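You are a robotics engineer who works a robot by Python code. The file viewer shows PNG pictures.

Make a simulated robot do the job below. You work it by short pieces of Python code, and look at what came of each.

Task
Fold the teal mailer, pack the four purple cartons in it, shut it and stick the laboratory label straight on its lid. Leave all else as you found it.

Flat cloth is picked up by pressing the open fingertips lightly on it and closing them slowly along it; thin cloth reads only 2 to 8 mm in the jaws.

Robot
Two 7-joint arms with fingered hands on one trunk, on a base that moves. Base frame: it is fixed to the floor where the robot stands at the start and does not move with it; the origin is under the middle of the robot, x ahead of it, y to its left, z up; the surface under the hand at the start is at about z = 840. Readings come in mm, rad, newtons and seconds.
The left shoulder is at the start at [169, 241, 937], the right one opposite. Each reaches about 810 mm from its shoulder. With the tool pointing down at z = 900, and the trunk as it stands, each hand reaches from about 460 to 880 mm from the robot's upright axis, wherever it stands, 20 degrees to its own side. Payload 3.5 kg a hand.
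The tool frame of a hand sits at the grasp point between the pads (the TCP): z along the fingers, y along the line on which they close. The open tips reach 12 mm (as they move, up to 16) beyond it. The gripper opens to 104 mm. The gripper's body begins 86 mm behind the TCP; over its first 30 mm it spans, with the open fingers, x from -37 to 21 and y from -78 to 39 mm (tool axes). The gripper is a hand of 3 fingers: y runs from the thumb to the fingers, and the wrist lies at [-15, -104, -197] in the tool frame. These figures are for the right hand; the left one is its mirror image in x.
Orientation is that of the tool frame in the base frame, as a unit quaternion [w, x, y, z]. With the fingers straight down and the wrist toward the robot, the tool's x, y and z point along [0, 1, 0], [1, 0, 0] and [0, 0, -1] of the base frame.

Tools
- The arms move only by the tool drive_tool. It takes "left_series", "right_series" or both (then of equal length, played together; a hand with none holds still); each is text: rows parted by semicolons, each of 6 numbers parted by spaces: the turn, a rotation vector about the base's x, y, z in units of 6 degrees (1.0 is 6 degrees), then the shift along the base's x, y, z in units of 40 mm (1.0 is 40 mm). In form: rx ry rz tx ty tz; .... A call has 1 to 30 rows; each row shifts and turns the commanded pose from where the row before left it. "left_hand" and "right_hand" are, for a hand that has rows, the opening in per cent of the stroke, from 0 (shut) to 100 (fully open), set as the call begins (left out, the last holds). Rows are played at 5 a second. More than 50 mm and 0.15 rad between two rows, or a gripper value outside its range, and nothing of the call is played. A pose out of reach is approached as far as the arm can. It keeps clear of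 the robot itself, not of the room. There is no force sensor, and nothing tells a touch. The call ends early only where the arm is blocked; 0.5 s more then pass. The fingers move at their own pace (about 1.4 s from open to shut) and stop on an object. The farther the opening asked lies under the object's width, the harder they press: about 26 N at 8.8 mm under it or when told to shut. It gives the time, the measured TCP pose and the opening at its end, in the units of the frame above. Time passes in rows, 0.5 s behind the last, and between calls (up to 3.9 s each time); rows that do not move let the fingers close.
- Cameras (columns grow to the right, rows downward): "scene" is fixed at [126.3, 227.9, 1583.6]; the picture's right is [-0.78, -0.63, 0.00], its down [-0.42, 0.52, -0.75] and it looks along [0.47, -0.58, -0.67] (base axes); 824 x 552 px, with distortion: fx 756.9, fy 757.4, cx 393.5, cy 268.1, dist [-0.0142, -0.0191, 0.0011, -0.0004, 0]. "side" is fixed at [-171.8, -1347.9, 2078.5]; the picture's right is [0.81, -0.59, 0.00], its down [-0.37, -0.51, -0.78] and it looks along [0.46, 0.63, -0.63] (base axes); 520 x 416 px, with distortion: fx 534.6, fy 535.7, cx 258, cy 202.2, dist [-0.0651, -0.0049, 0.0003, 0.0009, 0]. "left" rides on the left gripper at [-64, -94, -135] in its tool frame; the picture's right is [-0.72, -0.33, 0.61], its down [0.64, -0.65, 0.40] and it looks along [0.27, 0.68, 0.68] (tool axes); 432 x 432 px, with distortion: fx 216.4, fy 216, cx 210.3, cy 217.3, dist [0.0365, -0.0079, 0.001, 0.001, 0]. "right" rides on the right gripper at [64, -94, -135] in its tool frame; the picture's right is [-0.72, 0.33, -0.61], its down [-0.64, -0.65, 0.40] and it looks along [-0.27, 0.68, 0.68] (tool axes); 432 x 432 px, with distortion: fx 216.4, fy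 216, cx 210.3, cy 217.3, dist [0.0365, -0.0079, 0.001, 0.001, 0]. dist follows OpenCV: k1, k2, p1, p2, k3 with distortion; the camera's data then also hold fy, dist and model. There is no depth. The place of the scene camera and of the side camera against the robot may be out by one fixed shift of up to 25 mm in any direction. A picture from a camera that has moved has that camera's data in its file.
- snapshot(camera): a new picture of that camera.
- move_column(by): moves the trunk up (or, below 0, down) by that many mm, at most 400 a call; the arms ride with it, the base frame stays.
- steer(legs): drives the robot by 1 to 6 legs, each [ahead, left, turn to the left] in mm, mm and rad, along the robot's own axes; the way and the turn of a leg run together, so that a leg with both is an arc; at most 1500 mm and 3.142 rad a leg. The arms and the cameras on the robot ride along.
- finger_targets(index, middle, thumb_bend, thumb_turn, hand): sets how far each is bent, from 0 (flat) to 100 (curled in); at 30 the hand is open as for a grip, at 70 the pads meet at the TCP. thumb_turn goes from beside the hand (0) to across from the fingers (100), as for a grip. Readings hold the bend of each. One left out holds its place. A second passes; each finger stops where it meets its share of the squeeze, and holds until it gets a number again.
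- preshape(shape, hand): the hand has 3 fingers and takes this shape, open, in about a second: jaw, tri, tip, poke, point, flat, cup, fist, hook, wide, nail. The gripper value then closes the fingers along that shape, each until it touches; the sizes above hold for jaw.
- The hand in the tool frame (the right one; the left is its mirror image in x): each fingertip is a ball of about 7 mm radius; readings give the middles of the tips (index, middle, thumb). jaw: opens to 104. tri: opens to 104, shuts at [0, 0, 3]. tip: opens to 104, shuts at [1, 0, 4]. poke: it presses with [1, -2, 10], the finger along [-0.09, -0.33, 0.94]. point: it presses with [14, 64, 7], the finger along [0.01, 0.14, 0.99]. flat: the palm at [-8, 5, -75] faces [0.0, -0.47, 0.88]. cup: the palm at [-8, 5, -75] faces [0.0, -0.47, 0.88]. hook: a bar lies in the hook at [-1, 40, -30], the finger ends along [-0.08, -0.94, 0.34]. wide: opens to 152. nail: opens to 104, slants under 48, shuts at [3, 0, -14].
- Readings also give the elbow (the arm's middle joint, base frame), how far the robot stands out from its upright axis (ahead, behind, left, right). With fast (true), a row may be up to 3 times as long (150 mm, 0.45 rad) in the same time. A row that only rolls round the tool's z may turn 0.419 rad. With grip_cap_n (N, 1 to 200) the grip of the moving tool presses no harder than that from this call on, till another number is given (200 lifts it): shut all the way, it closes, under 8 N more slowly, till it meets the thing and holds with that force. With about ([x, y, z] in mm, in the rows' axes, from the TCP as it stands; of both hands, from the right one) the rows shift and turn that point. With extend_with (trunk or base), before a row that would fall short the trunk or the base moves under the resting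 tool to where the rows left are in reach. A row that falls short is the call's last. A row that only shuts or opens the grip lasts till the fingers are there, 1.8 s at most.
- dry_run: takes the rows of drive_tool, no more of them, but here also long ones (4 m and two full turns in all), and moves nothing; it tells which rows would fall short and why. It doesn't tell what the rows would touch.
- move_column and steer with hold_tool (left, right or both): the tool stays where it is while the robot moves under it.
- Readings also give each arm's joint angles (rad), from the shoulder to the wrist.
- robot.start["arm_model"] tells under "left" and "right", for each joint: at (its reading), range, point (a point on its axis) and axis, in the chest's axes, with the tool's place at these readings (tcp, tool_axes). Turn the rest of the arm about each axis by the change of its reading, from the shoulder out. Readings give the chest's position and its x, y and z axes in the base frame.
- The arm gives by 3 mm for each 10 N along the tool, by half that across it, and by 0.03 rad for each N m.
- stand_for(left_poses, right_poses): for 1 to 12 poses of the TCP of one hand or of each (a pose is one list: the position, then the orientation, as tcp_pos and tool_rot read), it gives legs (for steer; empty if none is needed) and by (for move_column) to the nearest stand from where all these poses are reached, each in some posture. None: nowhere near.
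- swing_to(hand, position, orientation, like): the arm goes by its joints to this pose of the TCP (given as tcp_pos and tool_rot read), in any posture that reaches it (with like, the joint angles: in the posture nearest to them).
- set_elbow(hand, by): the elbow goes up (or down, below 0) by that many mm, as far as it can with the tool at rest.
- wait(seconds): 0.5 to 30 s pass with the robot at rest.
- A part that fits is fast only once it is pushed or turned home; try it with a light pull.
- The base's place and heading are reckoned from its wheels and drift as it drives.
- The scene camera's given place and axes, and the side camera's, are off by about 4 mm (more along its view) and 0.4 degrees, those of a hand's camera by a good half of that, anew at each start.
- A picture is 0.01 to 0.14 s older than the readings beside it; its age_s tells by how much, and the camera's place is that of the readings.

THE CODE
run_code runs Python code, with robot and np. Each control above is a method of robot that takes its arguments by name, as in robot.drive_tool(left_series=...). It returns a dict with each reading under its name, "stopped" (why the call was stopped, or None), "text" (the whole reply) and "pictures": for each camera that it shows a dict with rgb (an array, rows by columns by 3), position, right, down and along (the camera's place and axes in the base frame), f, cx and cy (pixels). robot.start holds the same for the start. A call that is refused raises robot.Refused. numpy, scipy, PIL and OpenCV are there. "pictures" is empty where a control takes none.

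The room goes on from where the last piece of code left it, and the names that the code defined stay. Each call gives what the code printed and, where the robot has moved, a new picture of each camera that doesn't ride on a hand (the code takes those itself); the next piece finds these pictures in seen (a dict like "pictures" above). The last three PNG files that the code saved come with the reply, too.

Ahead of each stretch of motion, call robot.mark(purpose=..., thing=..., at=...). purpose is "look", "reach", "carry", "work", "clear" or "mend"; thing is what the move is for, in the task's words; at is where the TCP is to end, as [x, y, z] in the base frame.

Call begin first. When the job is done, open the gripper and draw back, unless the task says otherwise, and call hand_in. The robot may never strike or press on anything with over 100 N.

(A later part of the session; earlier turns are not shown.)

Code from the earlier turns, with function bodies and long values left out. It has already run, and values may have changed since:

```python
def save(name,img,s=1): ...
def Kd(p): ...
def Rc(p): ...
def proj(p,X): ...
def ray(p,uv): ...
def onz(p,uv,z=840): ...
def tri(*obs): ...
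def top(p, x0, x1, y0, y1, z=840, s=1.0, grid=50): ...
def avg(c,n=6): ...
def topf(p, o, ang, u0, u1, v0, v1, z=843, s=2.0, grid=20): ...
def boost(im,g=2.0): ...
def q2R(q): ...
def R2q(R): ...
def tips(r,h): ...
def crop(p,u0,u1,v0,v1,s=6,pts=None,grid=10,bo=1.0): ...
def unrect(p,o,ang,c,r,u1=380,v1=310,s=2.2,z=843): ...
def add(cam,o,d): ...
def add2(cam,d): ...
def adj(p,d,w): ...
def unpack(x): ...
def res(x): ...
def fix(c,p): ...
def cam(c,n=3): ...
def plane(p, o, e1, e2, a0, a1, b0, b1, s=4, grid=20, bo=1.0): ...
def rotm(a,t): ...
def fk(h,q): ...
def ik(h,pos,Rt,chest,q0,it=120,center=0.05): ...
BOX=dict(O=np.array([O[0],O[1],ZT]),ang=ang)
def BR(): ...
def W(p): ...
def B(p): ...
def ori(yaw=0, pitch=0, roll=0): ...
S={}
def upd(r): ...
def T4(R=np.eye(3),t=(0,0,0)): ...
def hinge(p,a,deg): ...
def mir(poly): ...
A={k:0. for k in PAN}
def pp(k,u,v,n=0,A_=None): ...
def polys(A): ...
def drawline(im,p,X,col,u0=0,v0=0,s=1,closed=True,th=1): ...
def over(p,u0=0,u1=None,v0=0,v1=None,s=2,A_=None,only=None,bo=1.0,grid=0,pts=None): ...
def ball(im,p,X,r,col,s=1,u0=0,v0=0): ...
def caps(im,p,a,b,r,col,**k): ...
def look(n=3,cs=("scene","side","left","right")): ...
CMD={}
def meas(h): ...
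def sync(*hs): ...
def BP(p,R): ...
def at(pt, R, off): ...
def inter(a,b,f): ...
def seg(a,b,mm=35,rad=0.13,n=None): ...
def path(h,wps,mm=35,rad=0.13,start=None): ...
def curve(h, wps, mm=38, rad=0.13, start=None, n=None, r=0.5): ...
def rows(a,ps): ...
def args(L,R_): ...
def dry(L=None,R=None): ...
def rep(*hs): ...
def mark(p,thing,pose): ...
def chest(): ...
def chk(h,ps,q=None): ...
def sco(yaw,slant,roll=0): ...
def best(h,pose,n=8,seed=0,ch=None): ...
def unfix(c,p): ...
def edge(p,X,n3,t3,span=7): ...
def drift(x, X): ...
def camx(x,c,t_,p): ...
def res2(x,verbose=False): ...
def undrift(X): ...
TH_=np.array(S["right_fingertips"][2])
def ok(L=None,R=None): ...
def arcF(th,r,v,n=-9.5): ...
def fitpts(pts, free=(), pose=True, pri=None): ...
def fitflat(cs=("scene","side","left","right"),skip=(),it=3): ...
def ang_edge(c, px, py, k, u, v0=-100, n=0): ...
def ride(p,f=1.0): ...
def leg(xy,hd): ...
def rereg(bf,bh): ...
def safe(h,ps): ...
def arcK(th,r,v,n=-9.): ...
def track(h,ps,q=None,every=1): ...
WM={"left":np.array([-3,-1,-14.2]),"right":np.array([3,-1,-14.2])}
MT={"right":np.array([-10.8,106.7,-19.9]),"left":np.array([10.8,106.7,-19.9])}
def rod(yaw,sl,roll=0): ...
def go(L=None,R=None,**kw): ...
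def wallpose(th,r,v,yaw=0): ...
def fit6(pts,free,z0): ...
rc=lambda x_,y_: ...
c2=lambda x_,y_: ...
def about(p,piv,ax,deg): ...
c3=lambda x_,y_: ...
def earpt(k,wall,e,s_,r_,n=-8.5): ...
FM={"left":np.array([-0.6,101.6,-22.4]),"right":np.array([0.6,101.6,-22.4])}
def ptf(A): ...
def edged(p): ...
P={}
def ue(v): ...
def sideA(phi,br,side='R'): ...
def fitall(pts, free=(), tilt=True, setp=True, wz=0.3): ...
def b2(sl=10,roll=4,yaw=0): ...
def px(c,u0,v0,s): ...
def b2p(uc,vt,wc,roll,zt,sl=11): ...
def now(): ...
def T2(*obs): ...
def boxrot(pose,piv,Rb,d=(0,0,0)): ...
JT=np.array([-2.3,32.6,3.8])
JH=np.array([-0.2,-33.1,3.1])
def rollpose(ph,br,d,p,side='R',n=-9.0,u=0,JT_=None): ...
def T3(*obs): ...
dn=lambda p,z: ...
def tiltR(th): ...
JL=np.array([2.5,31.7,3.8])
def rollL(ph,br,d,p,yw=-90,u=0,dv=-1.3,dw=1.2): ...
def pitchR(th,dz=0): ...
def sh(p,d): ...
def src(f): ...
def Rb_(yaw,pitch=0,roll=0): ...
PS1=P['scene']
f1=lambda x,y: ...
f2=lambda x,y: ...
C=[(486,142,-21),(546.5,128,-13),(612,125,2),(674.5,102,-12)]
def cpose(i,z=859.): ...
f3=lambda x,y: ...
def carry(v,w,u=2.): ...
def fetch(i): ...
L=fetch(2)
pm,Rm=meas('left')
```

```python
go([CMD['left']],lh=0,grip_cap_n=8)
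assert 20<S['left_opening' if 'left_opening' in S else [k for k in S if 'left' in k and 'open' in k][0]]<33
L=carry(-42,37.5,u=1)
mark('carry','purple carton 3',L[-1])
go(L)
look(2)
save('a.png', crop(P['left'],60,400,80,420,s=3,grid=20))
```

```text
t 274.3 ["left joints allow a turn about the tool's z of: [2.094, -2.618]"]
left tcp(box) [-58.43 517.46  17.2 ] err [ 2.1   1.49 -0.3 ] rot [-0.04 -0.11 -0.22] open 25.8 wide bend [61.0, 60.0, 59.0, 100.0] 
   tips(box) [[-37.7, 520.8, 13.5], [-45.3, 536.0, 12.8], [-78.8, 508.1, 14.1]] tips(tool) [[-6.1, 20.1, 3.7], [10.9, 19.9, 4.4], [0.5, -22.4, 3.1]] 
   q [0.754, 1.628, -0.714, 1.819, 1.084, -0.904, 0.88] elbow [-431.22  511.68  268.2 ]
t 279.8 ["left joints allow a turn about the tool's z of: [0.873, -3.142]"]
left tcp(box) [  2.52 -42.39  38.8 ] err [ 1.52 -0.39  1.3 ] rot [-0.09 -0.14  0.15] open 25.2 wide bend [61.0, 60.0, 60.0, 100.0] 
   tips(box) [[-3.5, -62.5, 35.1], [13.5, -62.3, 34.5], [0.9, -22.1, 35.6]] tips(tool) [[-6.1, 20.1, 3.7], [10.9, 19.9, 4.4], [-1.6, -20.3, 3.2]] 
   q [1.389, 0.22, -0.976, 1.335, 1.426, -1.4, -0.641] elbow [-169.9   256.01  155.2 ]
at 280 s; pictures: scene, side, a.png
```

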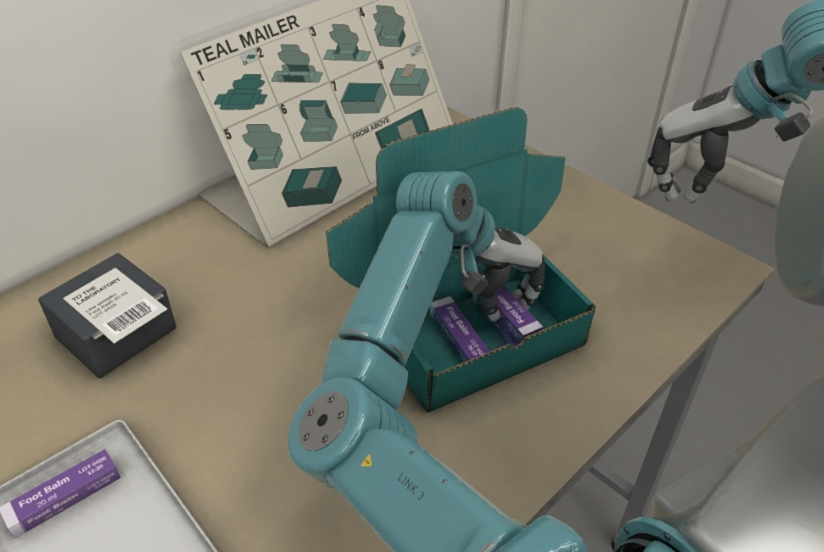

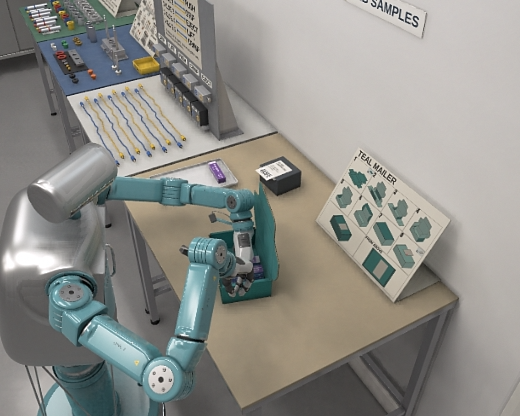

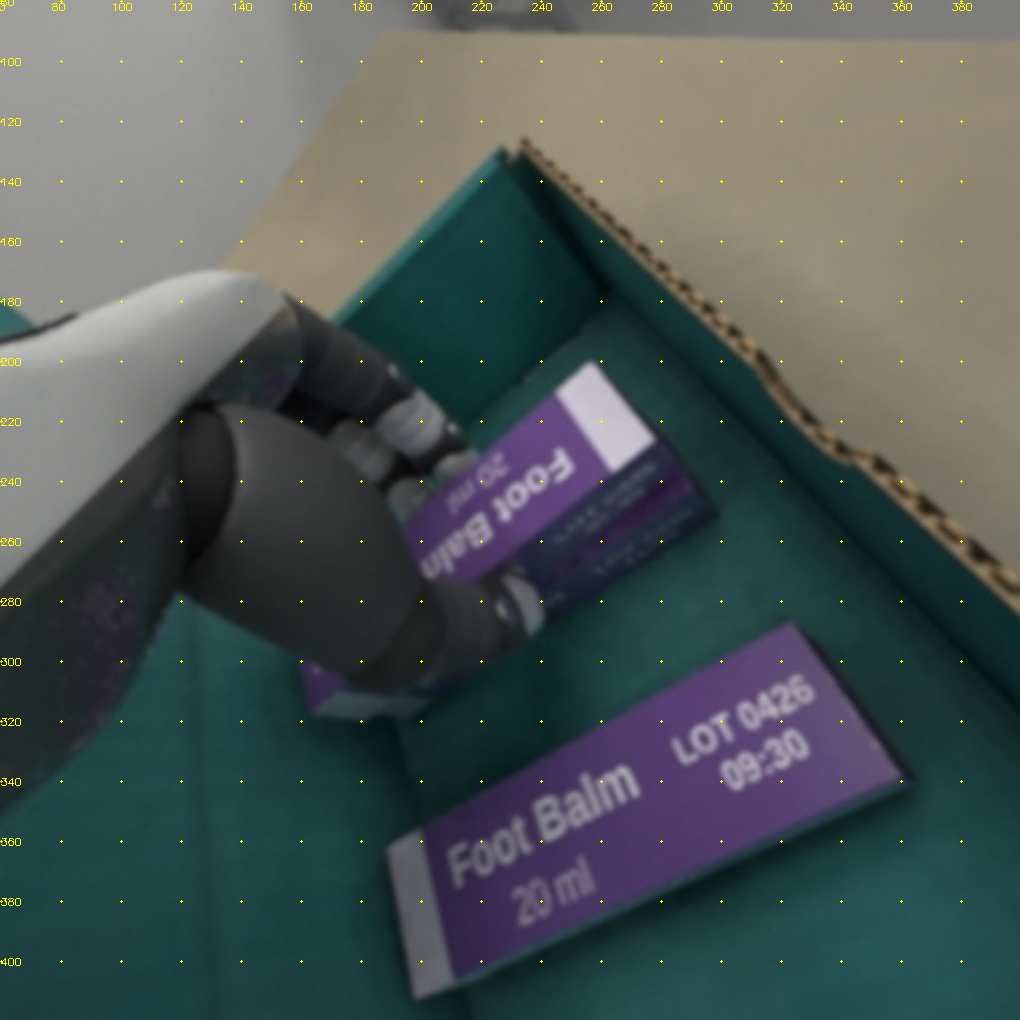

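```python
C[3]=(674.5,102,-12)
L=fetch(3); print(len(L))
mark('reach','purple carton 4',L[-1])
go(L,lh=28)
look(2); PL3=P['left']
pm,Rm=meas('left')
save('b.png', plane(P['left'],np.array([pm[0],pm[1],866.]),-Rm[:,0],Rm[:,1],-80,80,-50,70,s=4,grid=10))
save('a.png', plane(P['scene'],W([0,0,24.]),BR()@np.array([0,-1.,0]),BR()@np.array([1.,0,0]),-120,120,-80,90,s=3,grid=10))
save('c.png', crop(P['left'],0,432,0,432,s=2,grid=20))
```

```text
23
t 285.8 ["left joints allow a turn about the tool's z of: [1.047, -2.094]"]
left tcp(box) [  6.89 523.44  17.2 ] err [ 1.45  2.91 -0.3 ] rot [-0.41 -0.05 -0.34] open 40.4 wide bend [53.0, 54.0, 54.0, 100.0] 
   tips(box) [[35.8, 523.0, 12.8], [32.5, 539.7, 13.1], [-22.9, 517.6, 14.1]] tips(tool) [[-6.4, 28.2, 4.4], [10.6, 28.4, 4.0], [0.5, -30.3, 3.1]] 
   q [0.897, 1.328, -0.607, 1.475, 1.204, -1.0, 0.295] elbow [-379.47  498.38  204.2 ]
at 286 s; pictures: scene, side, b.png, a.png, c.png
```

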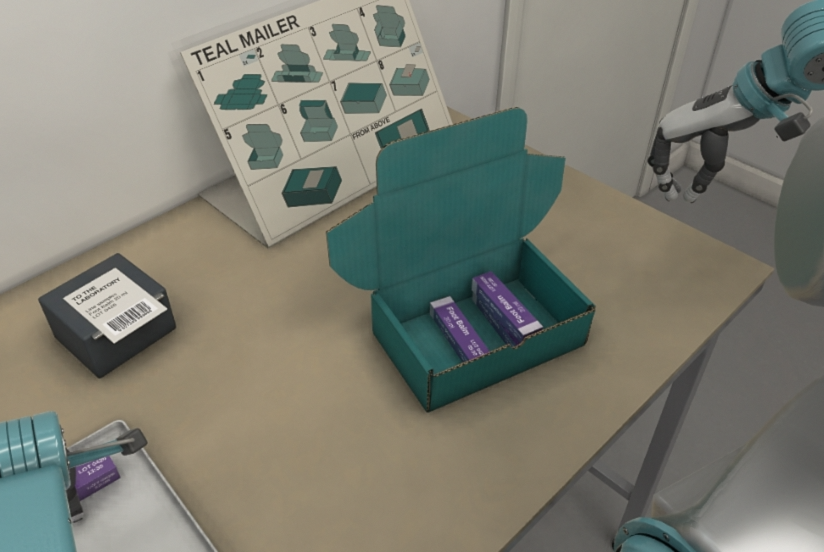

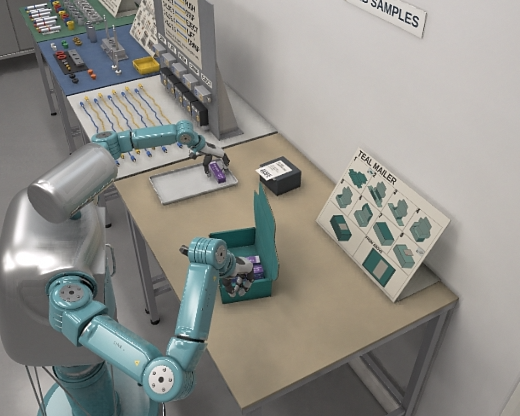

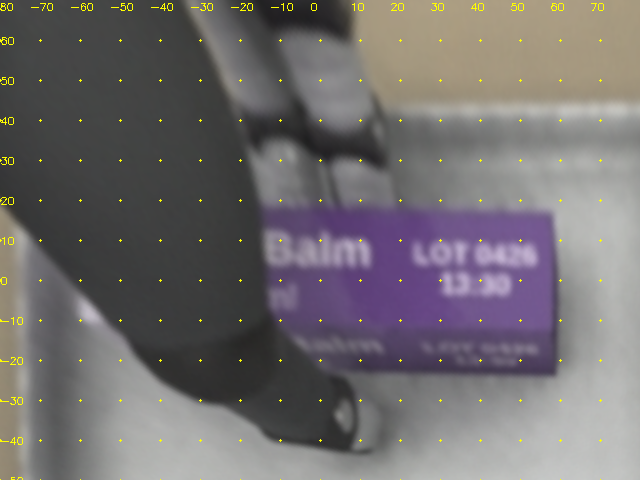

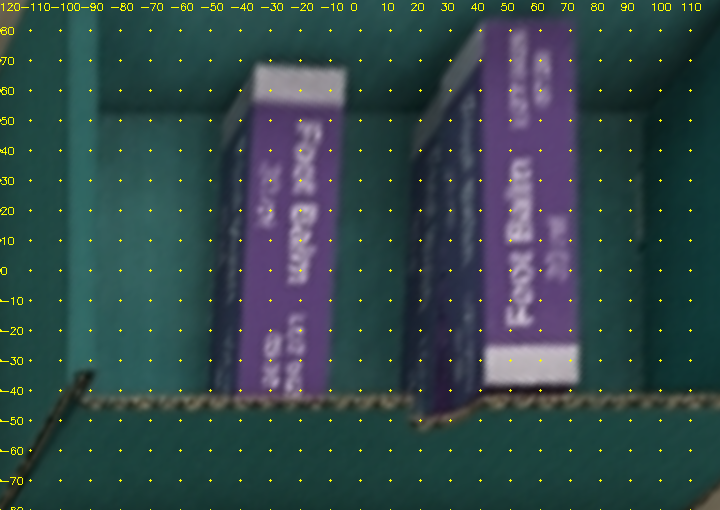

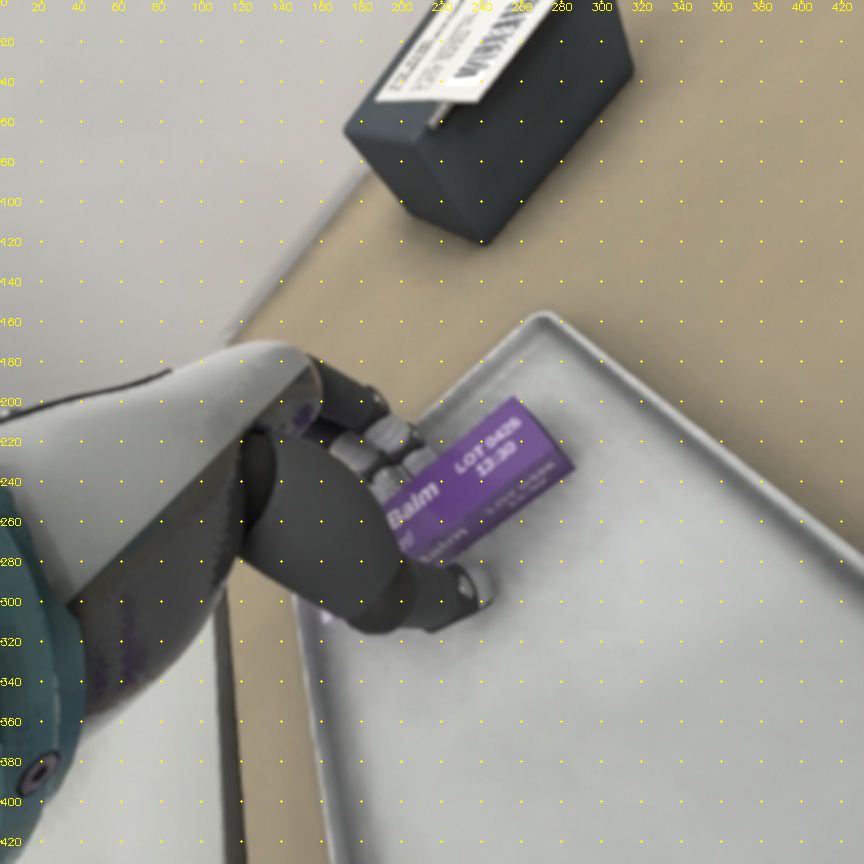

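```python
go([CMD['left']],lh=0,grip_cap_n=8)
assert 20<S['left_opening' if 'left_opening' in S else [k for k in S if 'left' in k and 'open' in k][0]]<33
L=carry(24,37.5,u=2)
Rz=rotm([0,0,1],np.radians(-2.5))
n=len(L); L=[(p[0],rotm([0,0,1],np.radians(-2.5)*min(1,i/(n-6)))@p[1]) for i,p in enumerate(L)]
mark('carry','purple carton 4',L[-1])
go(L)
look(3)
save('a.png', crop(P['left'],60,400,80,420,s=3,grid=20))
save('b.png', over(P['scene'],300,640,80,440,s=3))
save('c.png', over(P['side'],190,310,160,310,s=7))
```

```text
t 286.5 ["left joints allow a turn about the tool's z of: [1.047, -2.094]"]
left tcp(box) [  6.84 523.3   17.6 ] err [1.4  2.78 0.1 ] rot [-0.41 -0.05 -0.34] open 24.2 wide bend [60.0, 60.0, 60.0, 100.0] 
   tips(box) [[27.2, 521.3, 13.2], [24.4, 538.0, 14.1], [-14.5, 518.6, 14.3]] tips(tool) [[-6.1, 19.5, 4.4], [10.8, 20.2, 3.4], [-0.2, -21.9, 3.3]] 
   q [0.899, 1.328, -0.607, 1.475, 1.206, -1.004, 0.295] elbow [-379.47  498.38  204.2 ]
t 290.9 ["left joints allow a turn about the tool's z of: [1.047, -3.84]"]
left tcp(box) [ 3.87 24.92 37.6 ] err [1.87 0.92 0.1 ] rot [-0.13  0.09 -0.05] open 25.2 wide bend [61.0, 61.0, 60.0, 100.0] 
   tips(box) [[-3.2, 5.9, 33.6], [13.5, 5.1, 34.8], [4.7, 45.3, 35.3]] tips(tool) [[-6.2, 19.3, 4.1], [10.5, 19.4, 2.8], [-0.1, -20.4, 2.3]] 
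   q [1.353, 0.367, -0.913, 1.396, 1.508, -1.473, -0.764] elbow [-182.03  295.08  150.7 ]
at 291 s; pictures: scene, side, a.png, b.png, c.png
```

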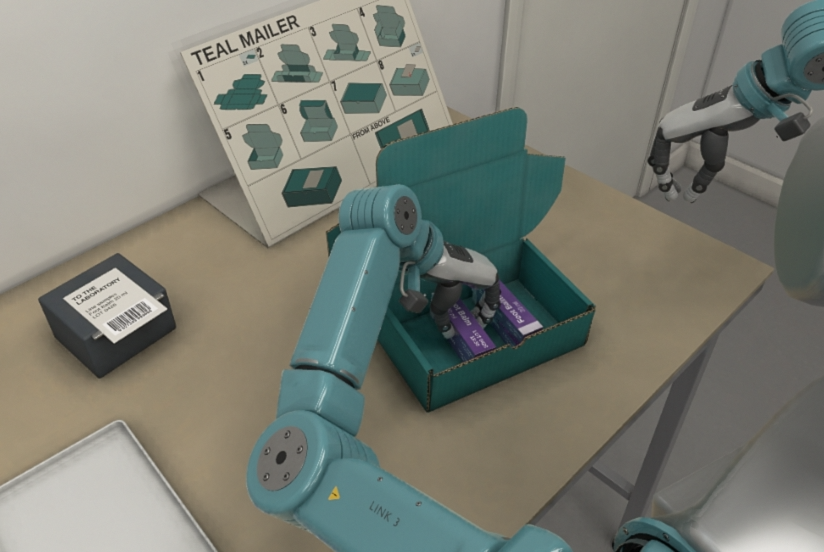

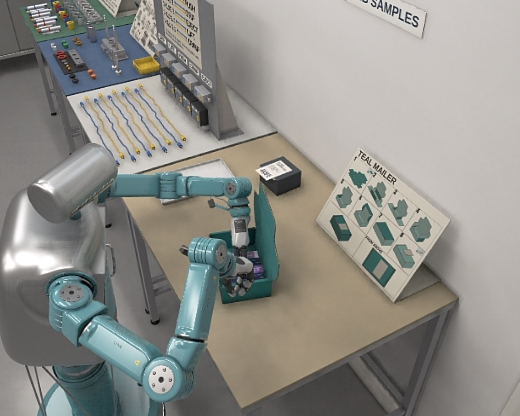

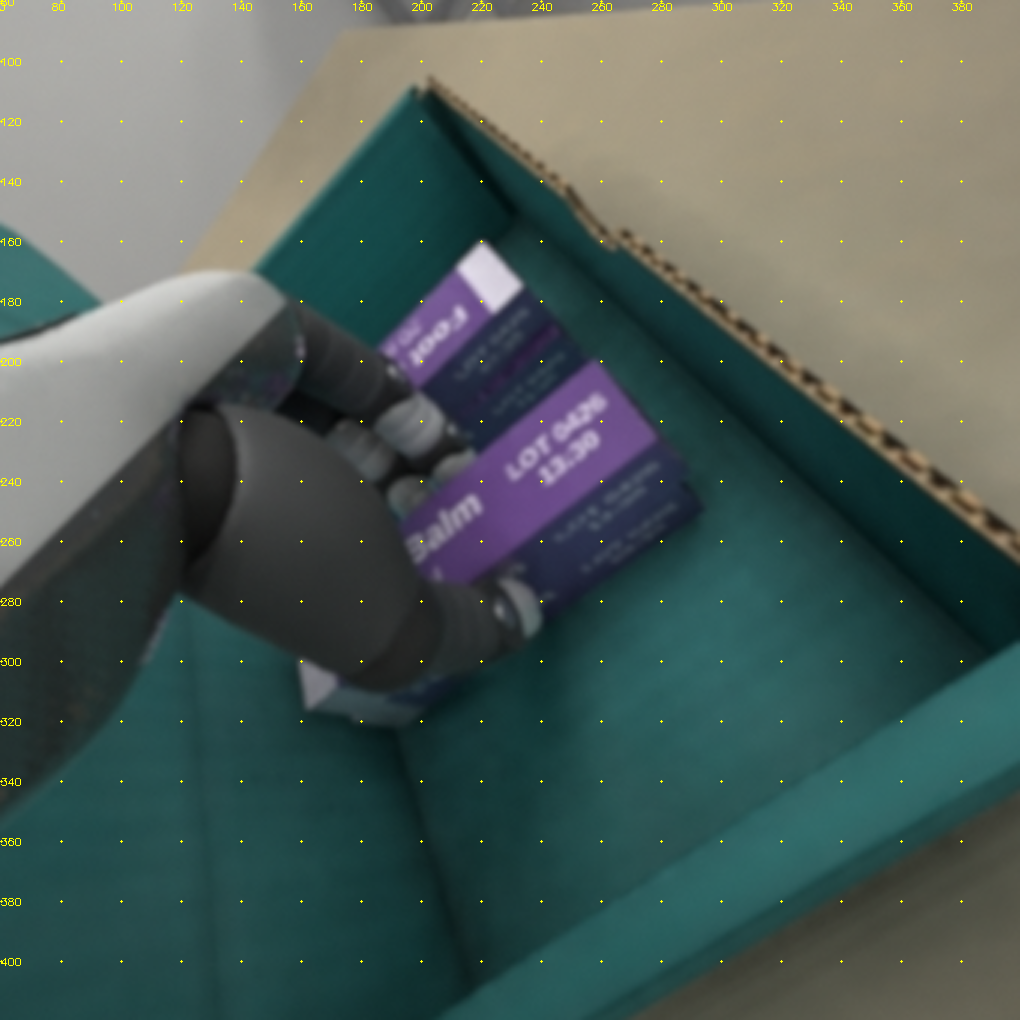

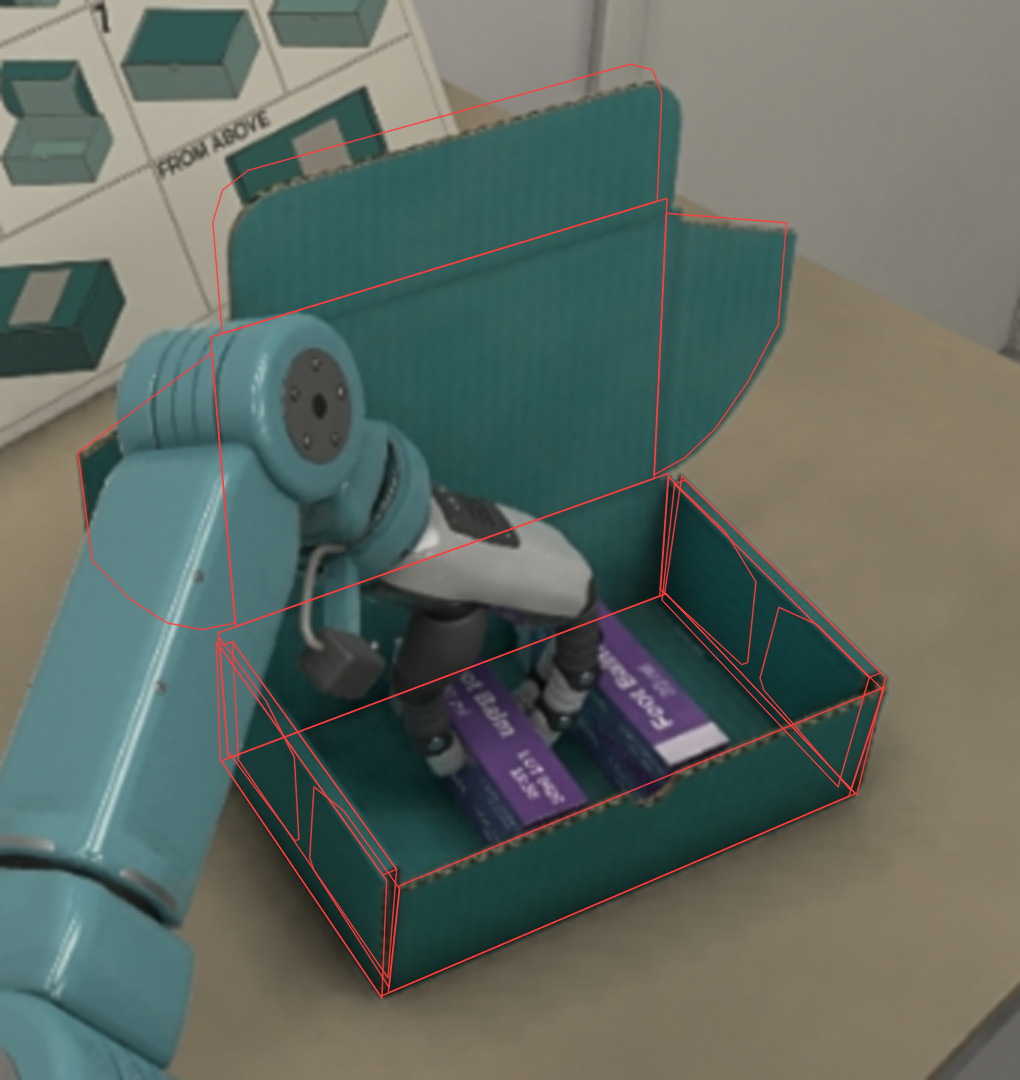

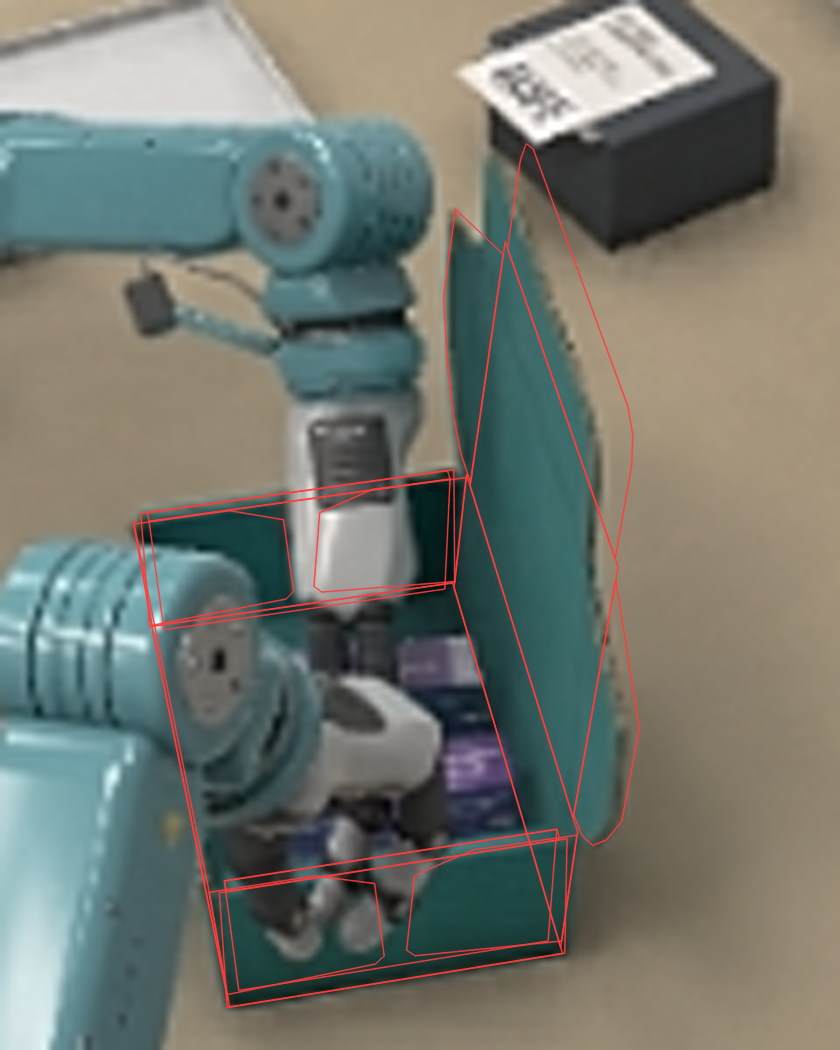

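```python
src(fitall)
P['s1']=PS1
s_=px('s1',300,80,3); d_=px('side',190,160,7)
pts=[s_('lid',284,-106,0,681,209),s_('lid',284,106,0,220,348),s_('DR',256,-168,0,796,231),s_('DL',256,168,0,79,455),s_('DL',205,168,0,90,556),s_('DR',205,-168,0,787,330),
 s_('tuck',349,-85,0,652,82),s_('tuck',349,85,0,265,196),s_('F',-143,114,0,399,886),s_('F',-143,-114,0,884,688),s_('base',-72,117.5,0,382,996),s_('base',-72,-117.5,0,857,794),s_('K',143,-114,0,669,475),
 d_('DL',256,168,0,453,212),d_('tuck',349,90,0,492,152),d_('F',-143,114,0,134,524),d_('base',72,-117.5,0,565,953),d_('base',-72,-117.5,0,228,1006)]
print(fitall(pts,free=('K','lid','DL','DR','tuck'),tilt=False))
print(BOX,A)
save('b.png', over(PS1,300,640,80,440,s=3))
save('c.png', over(P['side'],190,310,160,310,s=7))
for k,u,v in (('lid',143,0),('lid',284,0),('tuck',349,0),('DL',256,168),('DL',205,168),('DR',256,-168),('DR',205,-168)): print(k,u,v,B(pp(k,u,v)).round(1))
print(FM,TH_,MT,WM,JT,JL,JH)
```

```text
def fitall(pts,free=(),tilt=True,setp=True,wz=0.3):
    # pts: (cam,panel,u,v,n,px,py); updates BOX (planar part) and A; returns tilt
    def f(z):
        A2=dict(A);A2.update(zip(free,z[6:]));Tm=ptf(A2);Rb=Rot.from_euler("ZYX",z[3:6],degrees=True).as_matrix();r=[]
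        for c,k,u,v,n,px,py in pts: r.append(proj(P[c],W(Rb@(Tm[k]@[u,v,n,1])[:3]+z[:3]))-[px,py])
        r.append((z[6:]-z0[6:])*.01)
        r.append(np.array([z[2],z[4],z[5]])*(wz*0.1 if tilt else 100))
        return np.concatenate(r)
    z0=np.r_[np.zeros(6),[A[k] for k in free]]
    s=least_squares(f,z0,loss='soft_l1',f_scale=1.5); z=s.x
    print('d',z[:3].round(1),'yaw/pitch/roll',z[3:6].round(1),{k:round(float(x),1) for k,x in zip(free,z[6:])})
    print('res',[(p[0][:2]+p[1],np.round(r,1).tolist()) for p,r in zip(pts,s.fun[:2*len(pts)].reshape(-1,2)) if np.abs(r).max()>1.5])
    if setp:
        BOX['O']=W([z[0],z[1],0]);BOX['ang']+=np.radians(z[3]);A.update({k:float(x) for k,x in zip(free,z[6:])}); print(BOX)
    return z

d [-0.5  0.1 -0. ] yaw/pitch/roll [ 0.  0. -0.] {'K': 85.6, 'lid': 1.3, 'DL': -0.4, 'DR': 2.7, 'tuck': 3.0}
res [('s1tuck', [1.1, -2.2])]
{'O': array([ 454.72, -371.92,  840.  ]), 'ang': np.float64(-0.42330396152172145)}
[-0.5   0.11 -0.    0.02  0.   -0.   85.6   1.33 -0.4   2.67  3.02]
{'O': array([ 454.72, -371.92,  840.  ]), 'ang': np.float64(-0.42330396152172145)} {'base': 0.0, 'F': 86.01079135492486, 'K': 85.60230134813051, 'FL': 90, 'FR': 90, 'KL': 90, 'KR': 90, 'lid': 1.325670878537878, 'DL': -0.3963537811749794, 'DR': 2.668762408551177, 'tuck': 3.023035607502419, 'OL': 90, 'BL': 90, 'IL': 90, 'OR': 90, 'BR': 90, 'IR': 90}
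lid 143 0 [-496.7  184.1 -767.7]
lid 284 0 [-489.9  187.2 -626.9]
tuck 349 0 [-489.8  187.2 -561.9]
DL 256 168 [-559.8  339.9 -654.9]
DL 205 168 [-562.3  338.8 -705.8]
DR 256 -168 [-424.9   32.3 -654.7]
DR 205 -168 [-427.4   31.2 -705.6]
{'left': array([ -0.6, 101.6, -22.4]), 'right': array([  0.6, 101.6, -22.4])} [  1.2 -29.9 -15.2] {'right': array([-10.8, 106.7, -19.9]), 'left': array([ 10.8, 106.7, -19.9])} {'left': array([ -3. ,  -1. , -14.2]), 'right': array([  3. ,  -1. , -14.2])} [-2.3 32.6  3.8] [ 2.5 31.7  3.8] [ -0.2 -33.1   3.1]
at 291 s; pictures: b.png, c.png
```

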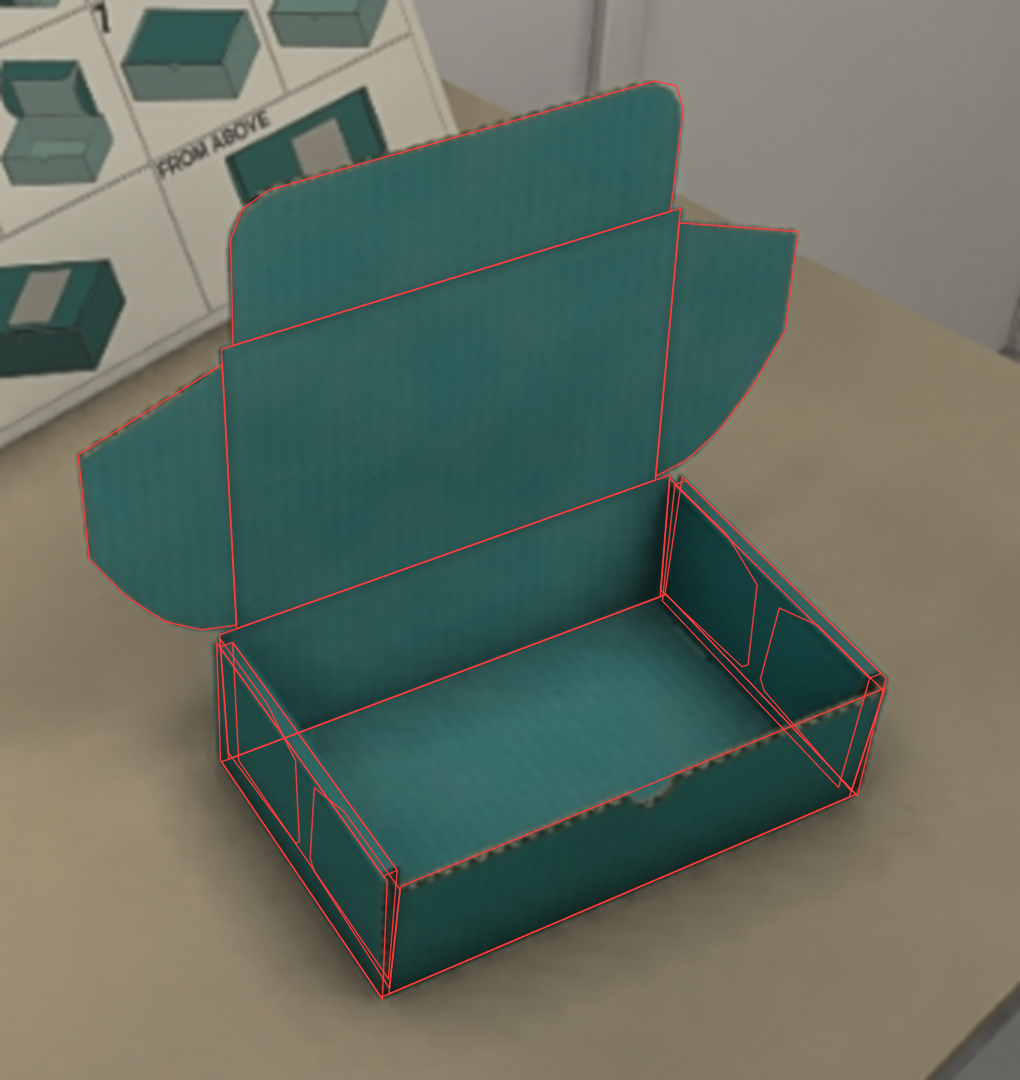

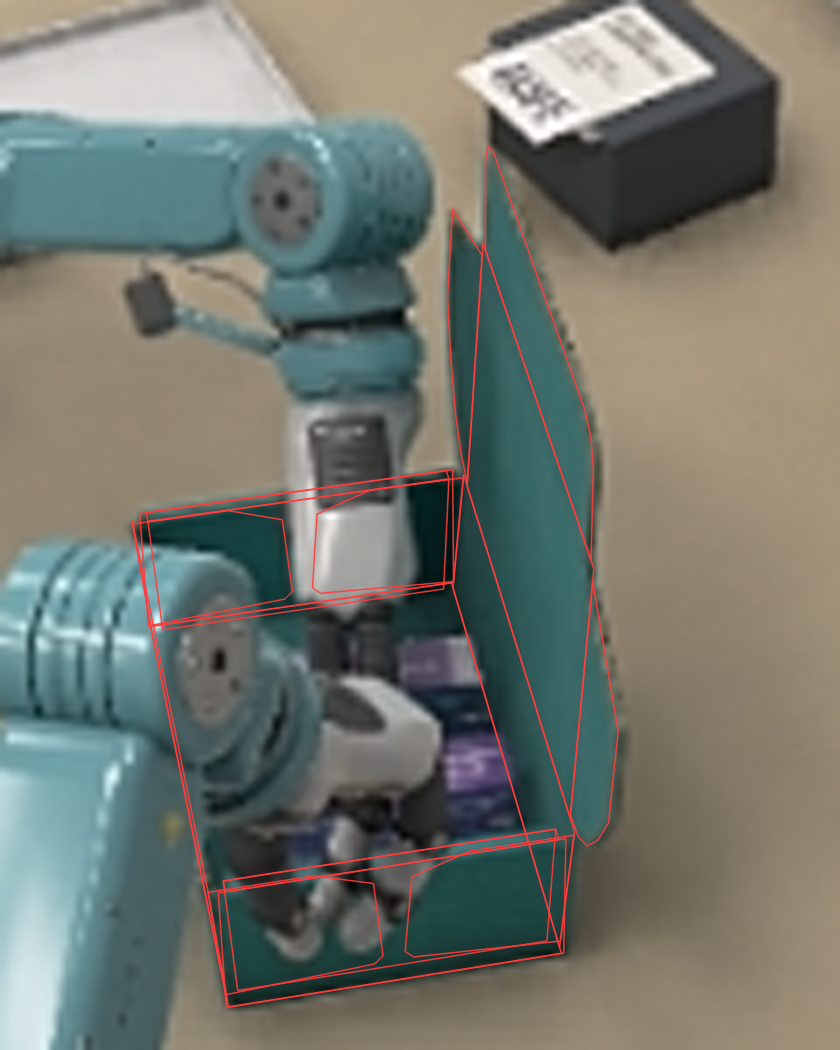

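```python
p=CMD['left']
L=[p]+curve('left',[sh(p,(0,0,95)),BP(np.array([-35,50,150.]),ori(-30,25))],mm=40)
print(len(L)); track('left',L,every=4)
mark('clear','purple carton 4',L[-1])
go(L,lh=28,grip_cap_n=200)
robot.mark(purpose='reach',thing="mailer's tuck flap",at=[float(x) for x in W([0,12,92])])
try:
    r=upd(robot.preshape(shape='flat',hand='both'))
except robot.Refused as e:
    print(e)
    r=upd(robot.preshape(shape='flat',hand='left')); r=upd(robot.preshape(shape='flat',hand='right'))
rep('left','right')
look(3)
save('b.png', over(P['scene'],200,824,0,480,s=2))
```

```text
12
0 0 0.00 mg0.58 [ 1.39  0.39 -0.98  1.41  1.56 -1.43 -0.75] el [-180.  305.  158.] wr [ 22. 128. 235.]
4 0 0.00 mg0.76 [ 1.57  0.59 -1.04  1.7   1.6  -1.25 -0.32] el [-190.  359.  211.] wr [-32. 154. 318.]
8 0 0.00 mg0.40 [ 1.52  0.79 -1.07  2.12  1.14 -1.06  0.41] el [-226.  408.  206.] wr [-121.  167.  302.]
11 0 0.00 mg0.16 [ 1.47  0.81 -1.1   2.36  0.7  -1.23  0.97] el [-233.  413.  197.] wr [-182.  152.  285.]
t 294.8 ["left joints allow a turn about the tool's z of: [3.84, -0.698]"]
left tcp(box) [-34.52  51.26 148.5 ] err [ 0.48  1.26 -1.5 ] rot [ 0.09  0.09 -0.21] open 40.8 wide bend [54.0, 54.0, 55.0, 100.0] 
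   tips(box) [[-14.3, 32.9, 156.4], [-6.7, 47.5, 156.5], [-56.9, 64.1, 133.7]] tips(tool) [[-5.7, 27.6, 4.1], [10.8, 26.9, 3.7], [-0.2, -29.6, 2.6]] 
   q [1.157, 0.642, -0.75, 2.356, 0.654, -1.415, 0.723] elbow [-237.27  377.36  123.  ]
no such shape or hand
left tcp(box) [-34.62  51.   148.5 ] err [ 0.38  1.   -1.5 ] rot [ 0.02  0.18 -0.23] open 0.1 flat bend [0.0, 0.0, 71.0, 0.0] 
   tips(box) [[25.4, 2.1, 211.0], [46.1, 16.0, 211.8], [-28.6, 0.6, 214.7]] tips(tool) [[-12.1, 95.7, -24.6], [10.3, 105.9, -20.7], [-40.6, 55.5, -47.2]] 
   q [1.157, 0.642, -0.749, 2.356, 0.656, -1.415, 0.723] elbow [-237.27  377.36  123.  ]
right tcp(box) [ -50.   -241.32  191.2 ] err [-0.41 -1.23  1.2 ] rot [ 0.13  0.28 -0.14] open 0.0 flat bend [2.0, 2.0, 32.0, 12.0] 
   tips(box) [[27.1, -183.9, 203.7], [47.0, -198.1, 198.7], [-23.0, -173.2, 231.9]] tips(tool) [[11.5, 93.9, -21.0], [-10.7, 104.5, -17.1], [45.8, 53.4, -45.5]] 
   q [1.543, 0.864, -0.738, 2.018, 1.393, -1.733, 0.485] elbow [-238.11 -484.02  227.  ]
at 297 s; pictures: scene, side, b.png
```

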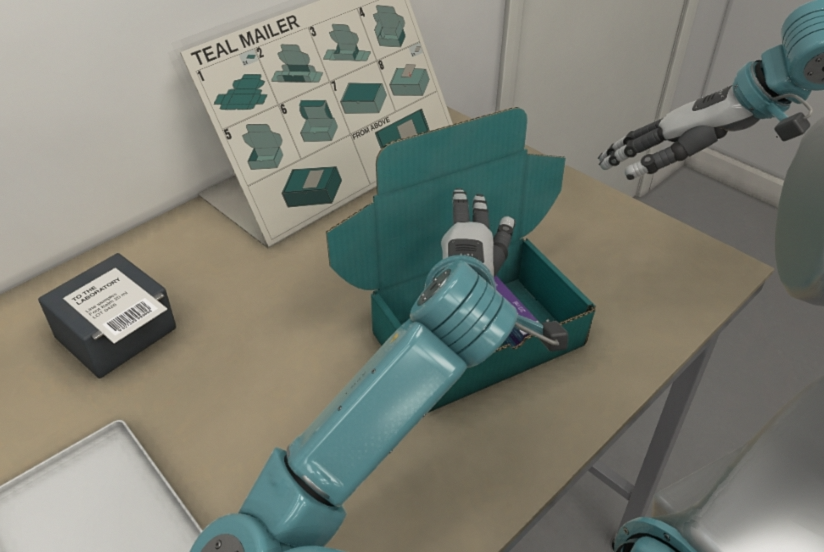

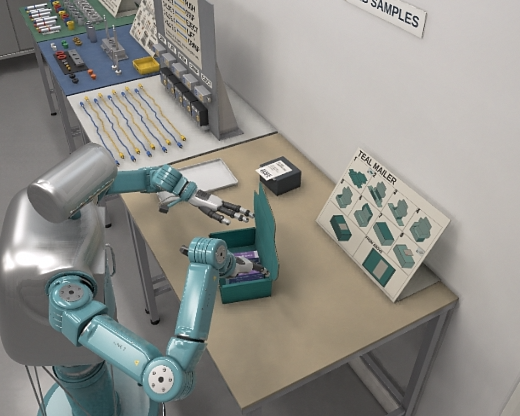

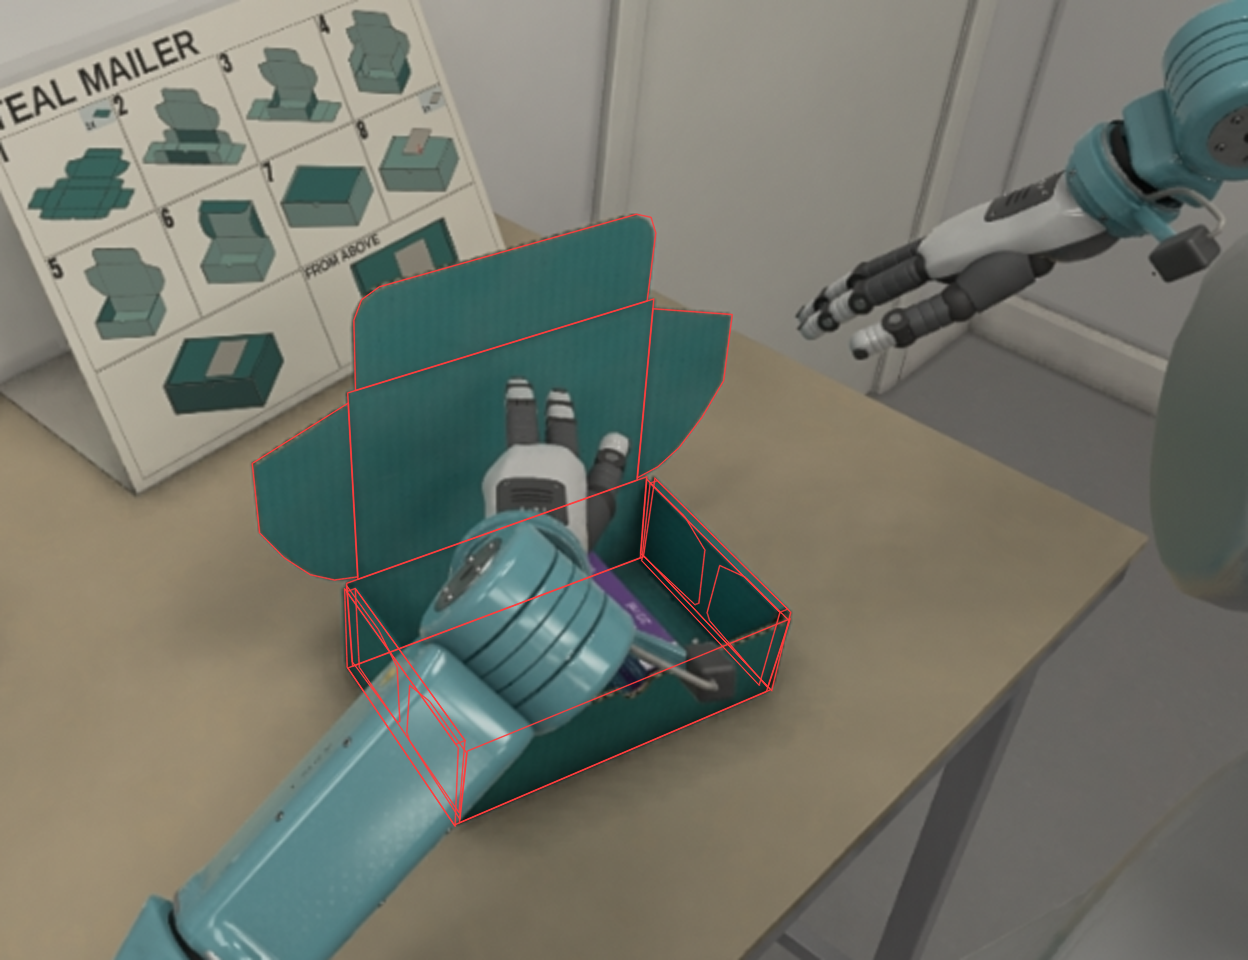

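```python
IT={'left':np.array([-12.,96,-24.7]),'right':np.array([12.,96,-24.7])}
HU,HW=77.4,72.3
def lidpt(phi,a,n=0):   # n>0: outer side
    f=np.radians(phi); return np.array([HU-a*np.cos(f)+n*np.sin(f),HW+a*np.sin(f)+n*np.cos(f)])
def tuckpt(phi,tau,l,n=0):
    g=np.radians(phi-tau); return lidpt(phi,141)+np.array([-l*np.cos(g)+n*np.sin(g),l*np.sin(g)+n*np.cos(g)])
def uvw(p2,v): return np.array([p2[0],v,p2[1]])
SL=50; RR=rod(6,SL)
def pushpose(phi,tau,gap=0):
    el=phi-tau
    if el>SL:
        d=np.array([np.cos(np.radians(SL)),-np.sin(np.radians(SL))]); n=np.array([-d[1],d[0]])
        t=tuckpt(phi,tau,65)+21*d+(9.5+gap)*n
    else: t=tuckpt(phi,tau,44,9+gap)
    return at(uvw(t,-8),RR,MT['right'])
anv=at(uvw(lidpt(88.5,101,-8.5),-2),rod(-22,15),MT['left'])
st=pushpose(93,3,4)
R=curve('right',[at((62,-160,300),rod(20,46),MT['right']),at((112,-30,312),RR,MT['right']),st],mm=40)
L=curve('left',[anv],n=len(R))
for p in R: print(B(p[0]+p[1]@MT['right']).round(),B(p[0]+p[1]@IT['right']).round())
track('right',R,every=4); track('left',L,every=4)
print(uvw(lidpt(88.5,101,-8.5),-2))
mark('reach',"mailer's tuck flap",st)
go(L,R)
look(3)
save('c.png', over(P['side'],170,310,130,310,s=6))
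save('a.png', np.hstack([P['left']['rgb'],P['right']['rgb']]).astype(np.uint8),2)
```

```text
[  54. -184.  233.] [  35. -168.  239.]
[  59. -170.  264.] [  41. -153.  270.]
[  67. -149.  288.] [  50. -131.  294.]
[  77. -122.  301.] [  62. -103.  307.]
[ 89. -92. 306.] [ 74. -72. 313.]
[100. -61. 307.] [ 87. -40. 314.]
[109. -30. 301.] [ 97.  -8. 308.]
[109.  -8. 271.] [ 97.  14. 278.]
0 0 0.00 mg0.32 [ 1.82  0.85 -0.99  1.94  1.49 -1.69  0.6 ] el [-229. -480.  279.] wr [-115. -274.  431.]
4 0 0.00 mg0.36 [ 2.33  0.41 -1.45  1.48  1.67 -1.64  0.89] el [-201. -364.  408.] wr [ -82. -136.  518.]
7 0 0.00 mg0.40 [ 2.31  0.09 -1.53  1.2   1.64 -1.6   1.03] el [-184. -267.  407.] wr [-60. -30. 488.]
0 0 0.00 mg0.16 [ 1.2   0.65 -0.82  2.35  0.63 -1.41  0.79] el [-231.  379.  134.] wr [-181.  146.  281.]
4 0 0.00 mg0.20 [ 1.34  0.66 -1.05  2.32  0.54 -1.4   0.98] el [-217.  376.  159.] wr [-179.  120.  265.]
7 0 0.00 mg0.23 [ 1.41  0.62 -1.18  2.28  0.48 -1.42  1.1 ] el [-206.  366.  171.] wr [-177.  101.  254.]
[ 66.26  -2.   173.04]
t 298.9 ["left joints allow a turn about the tool's z of: [2.443, -0.698]", "right joints allow a turn about the tool's z of: [0.873, -1.571]"]
left tcp(box) [-19.98  22.39 111.8 ] err [ 1.67  0.52 -1.23] rot [-0.29 -0.16 -0.29] open 0.1 flat bend [0.0, 0.0, 71.0, 0.0] 
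   tips(box) [[47.9, -18.3, 172.2], [66.5, -1.7, 172.6], [-5.4, -27.2, 177.2]] tips(tool) [[-12.1, 95.7, -24.6], [10.3, 105.9, -20.7], [-40.6, 55.5, -47.2]] 
   q [1.127, 0.494, -0.892, 2.276, 0.393, -1.517, 0.834] elbow [-223.46  333.57  104.4 ]
right tcp(box) [ -0.12 -10.01 271.8 ] err [ 0.31 -1.41 -1.62] rot [-0.06  0.07  0.02] open 0.0 flat bend [0.0, 0.0, 70.0, 0.0] 
   tips(box) [[95.5, 11.4, 273.9], [108.4, -10.0, 268.4], [60.2, 37.3, 306.8]] tips(tool) [[11.3, 94.7, -22.4], [-11.4, 106.2, -19.2], [40.7, 56.2, -47.9]] 
   q [2.213, 0.086, -1.395, 1.213, 1.515, -1.689, 1.028] elbow [-172.14 -267.72  389.1 ]
at 299 s; pictures: scene, side, c.png, a.png
```

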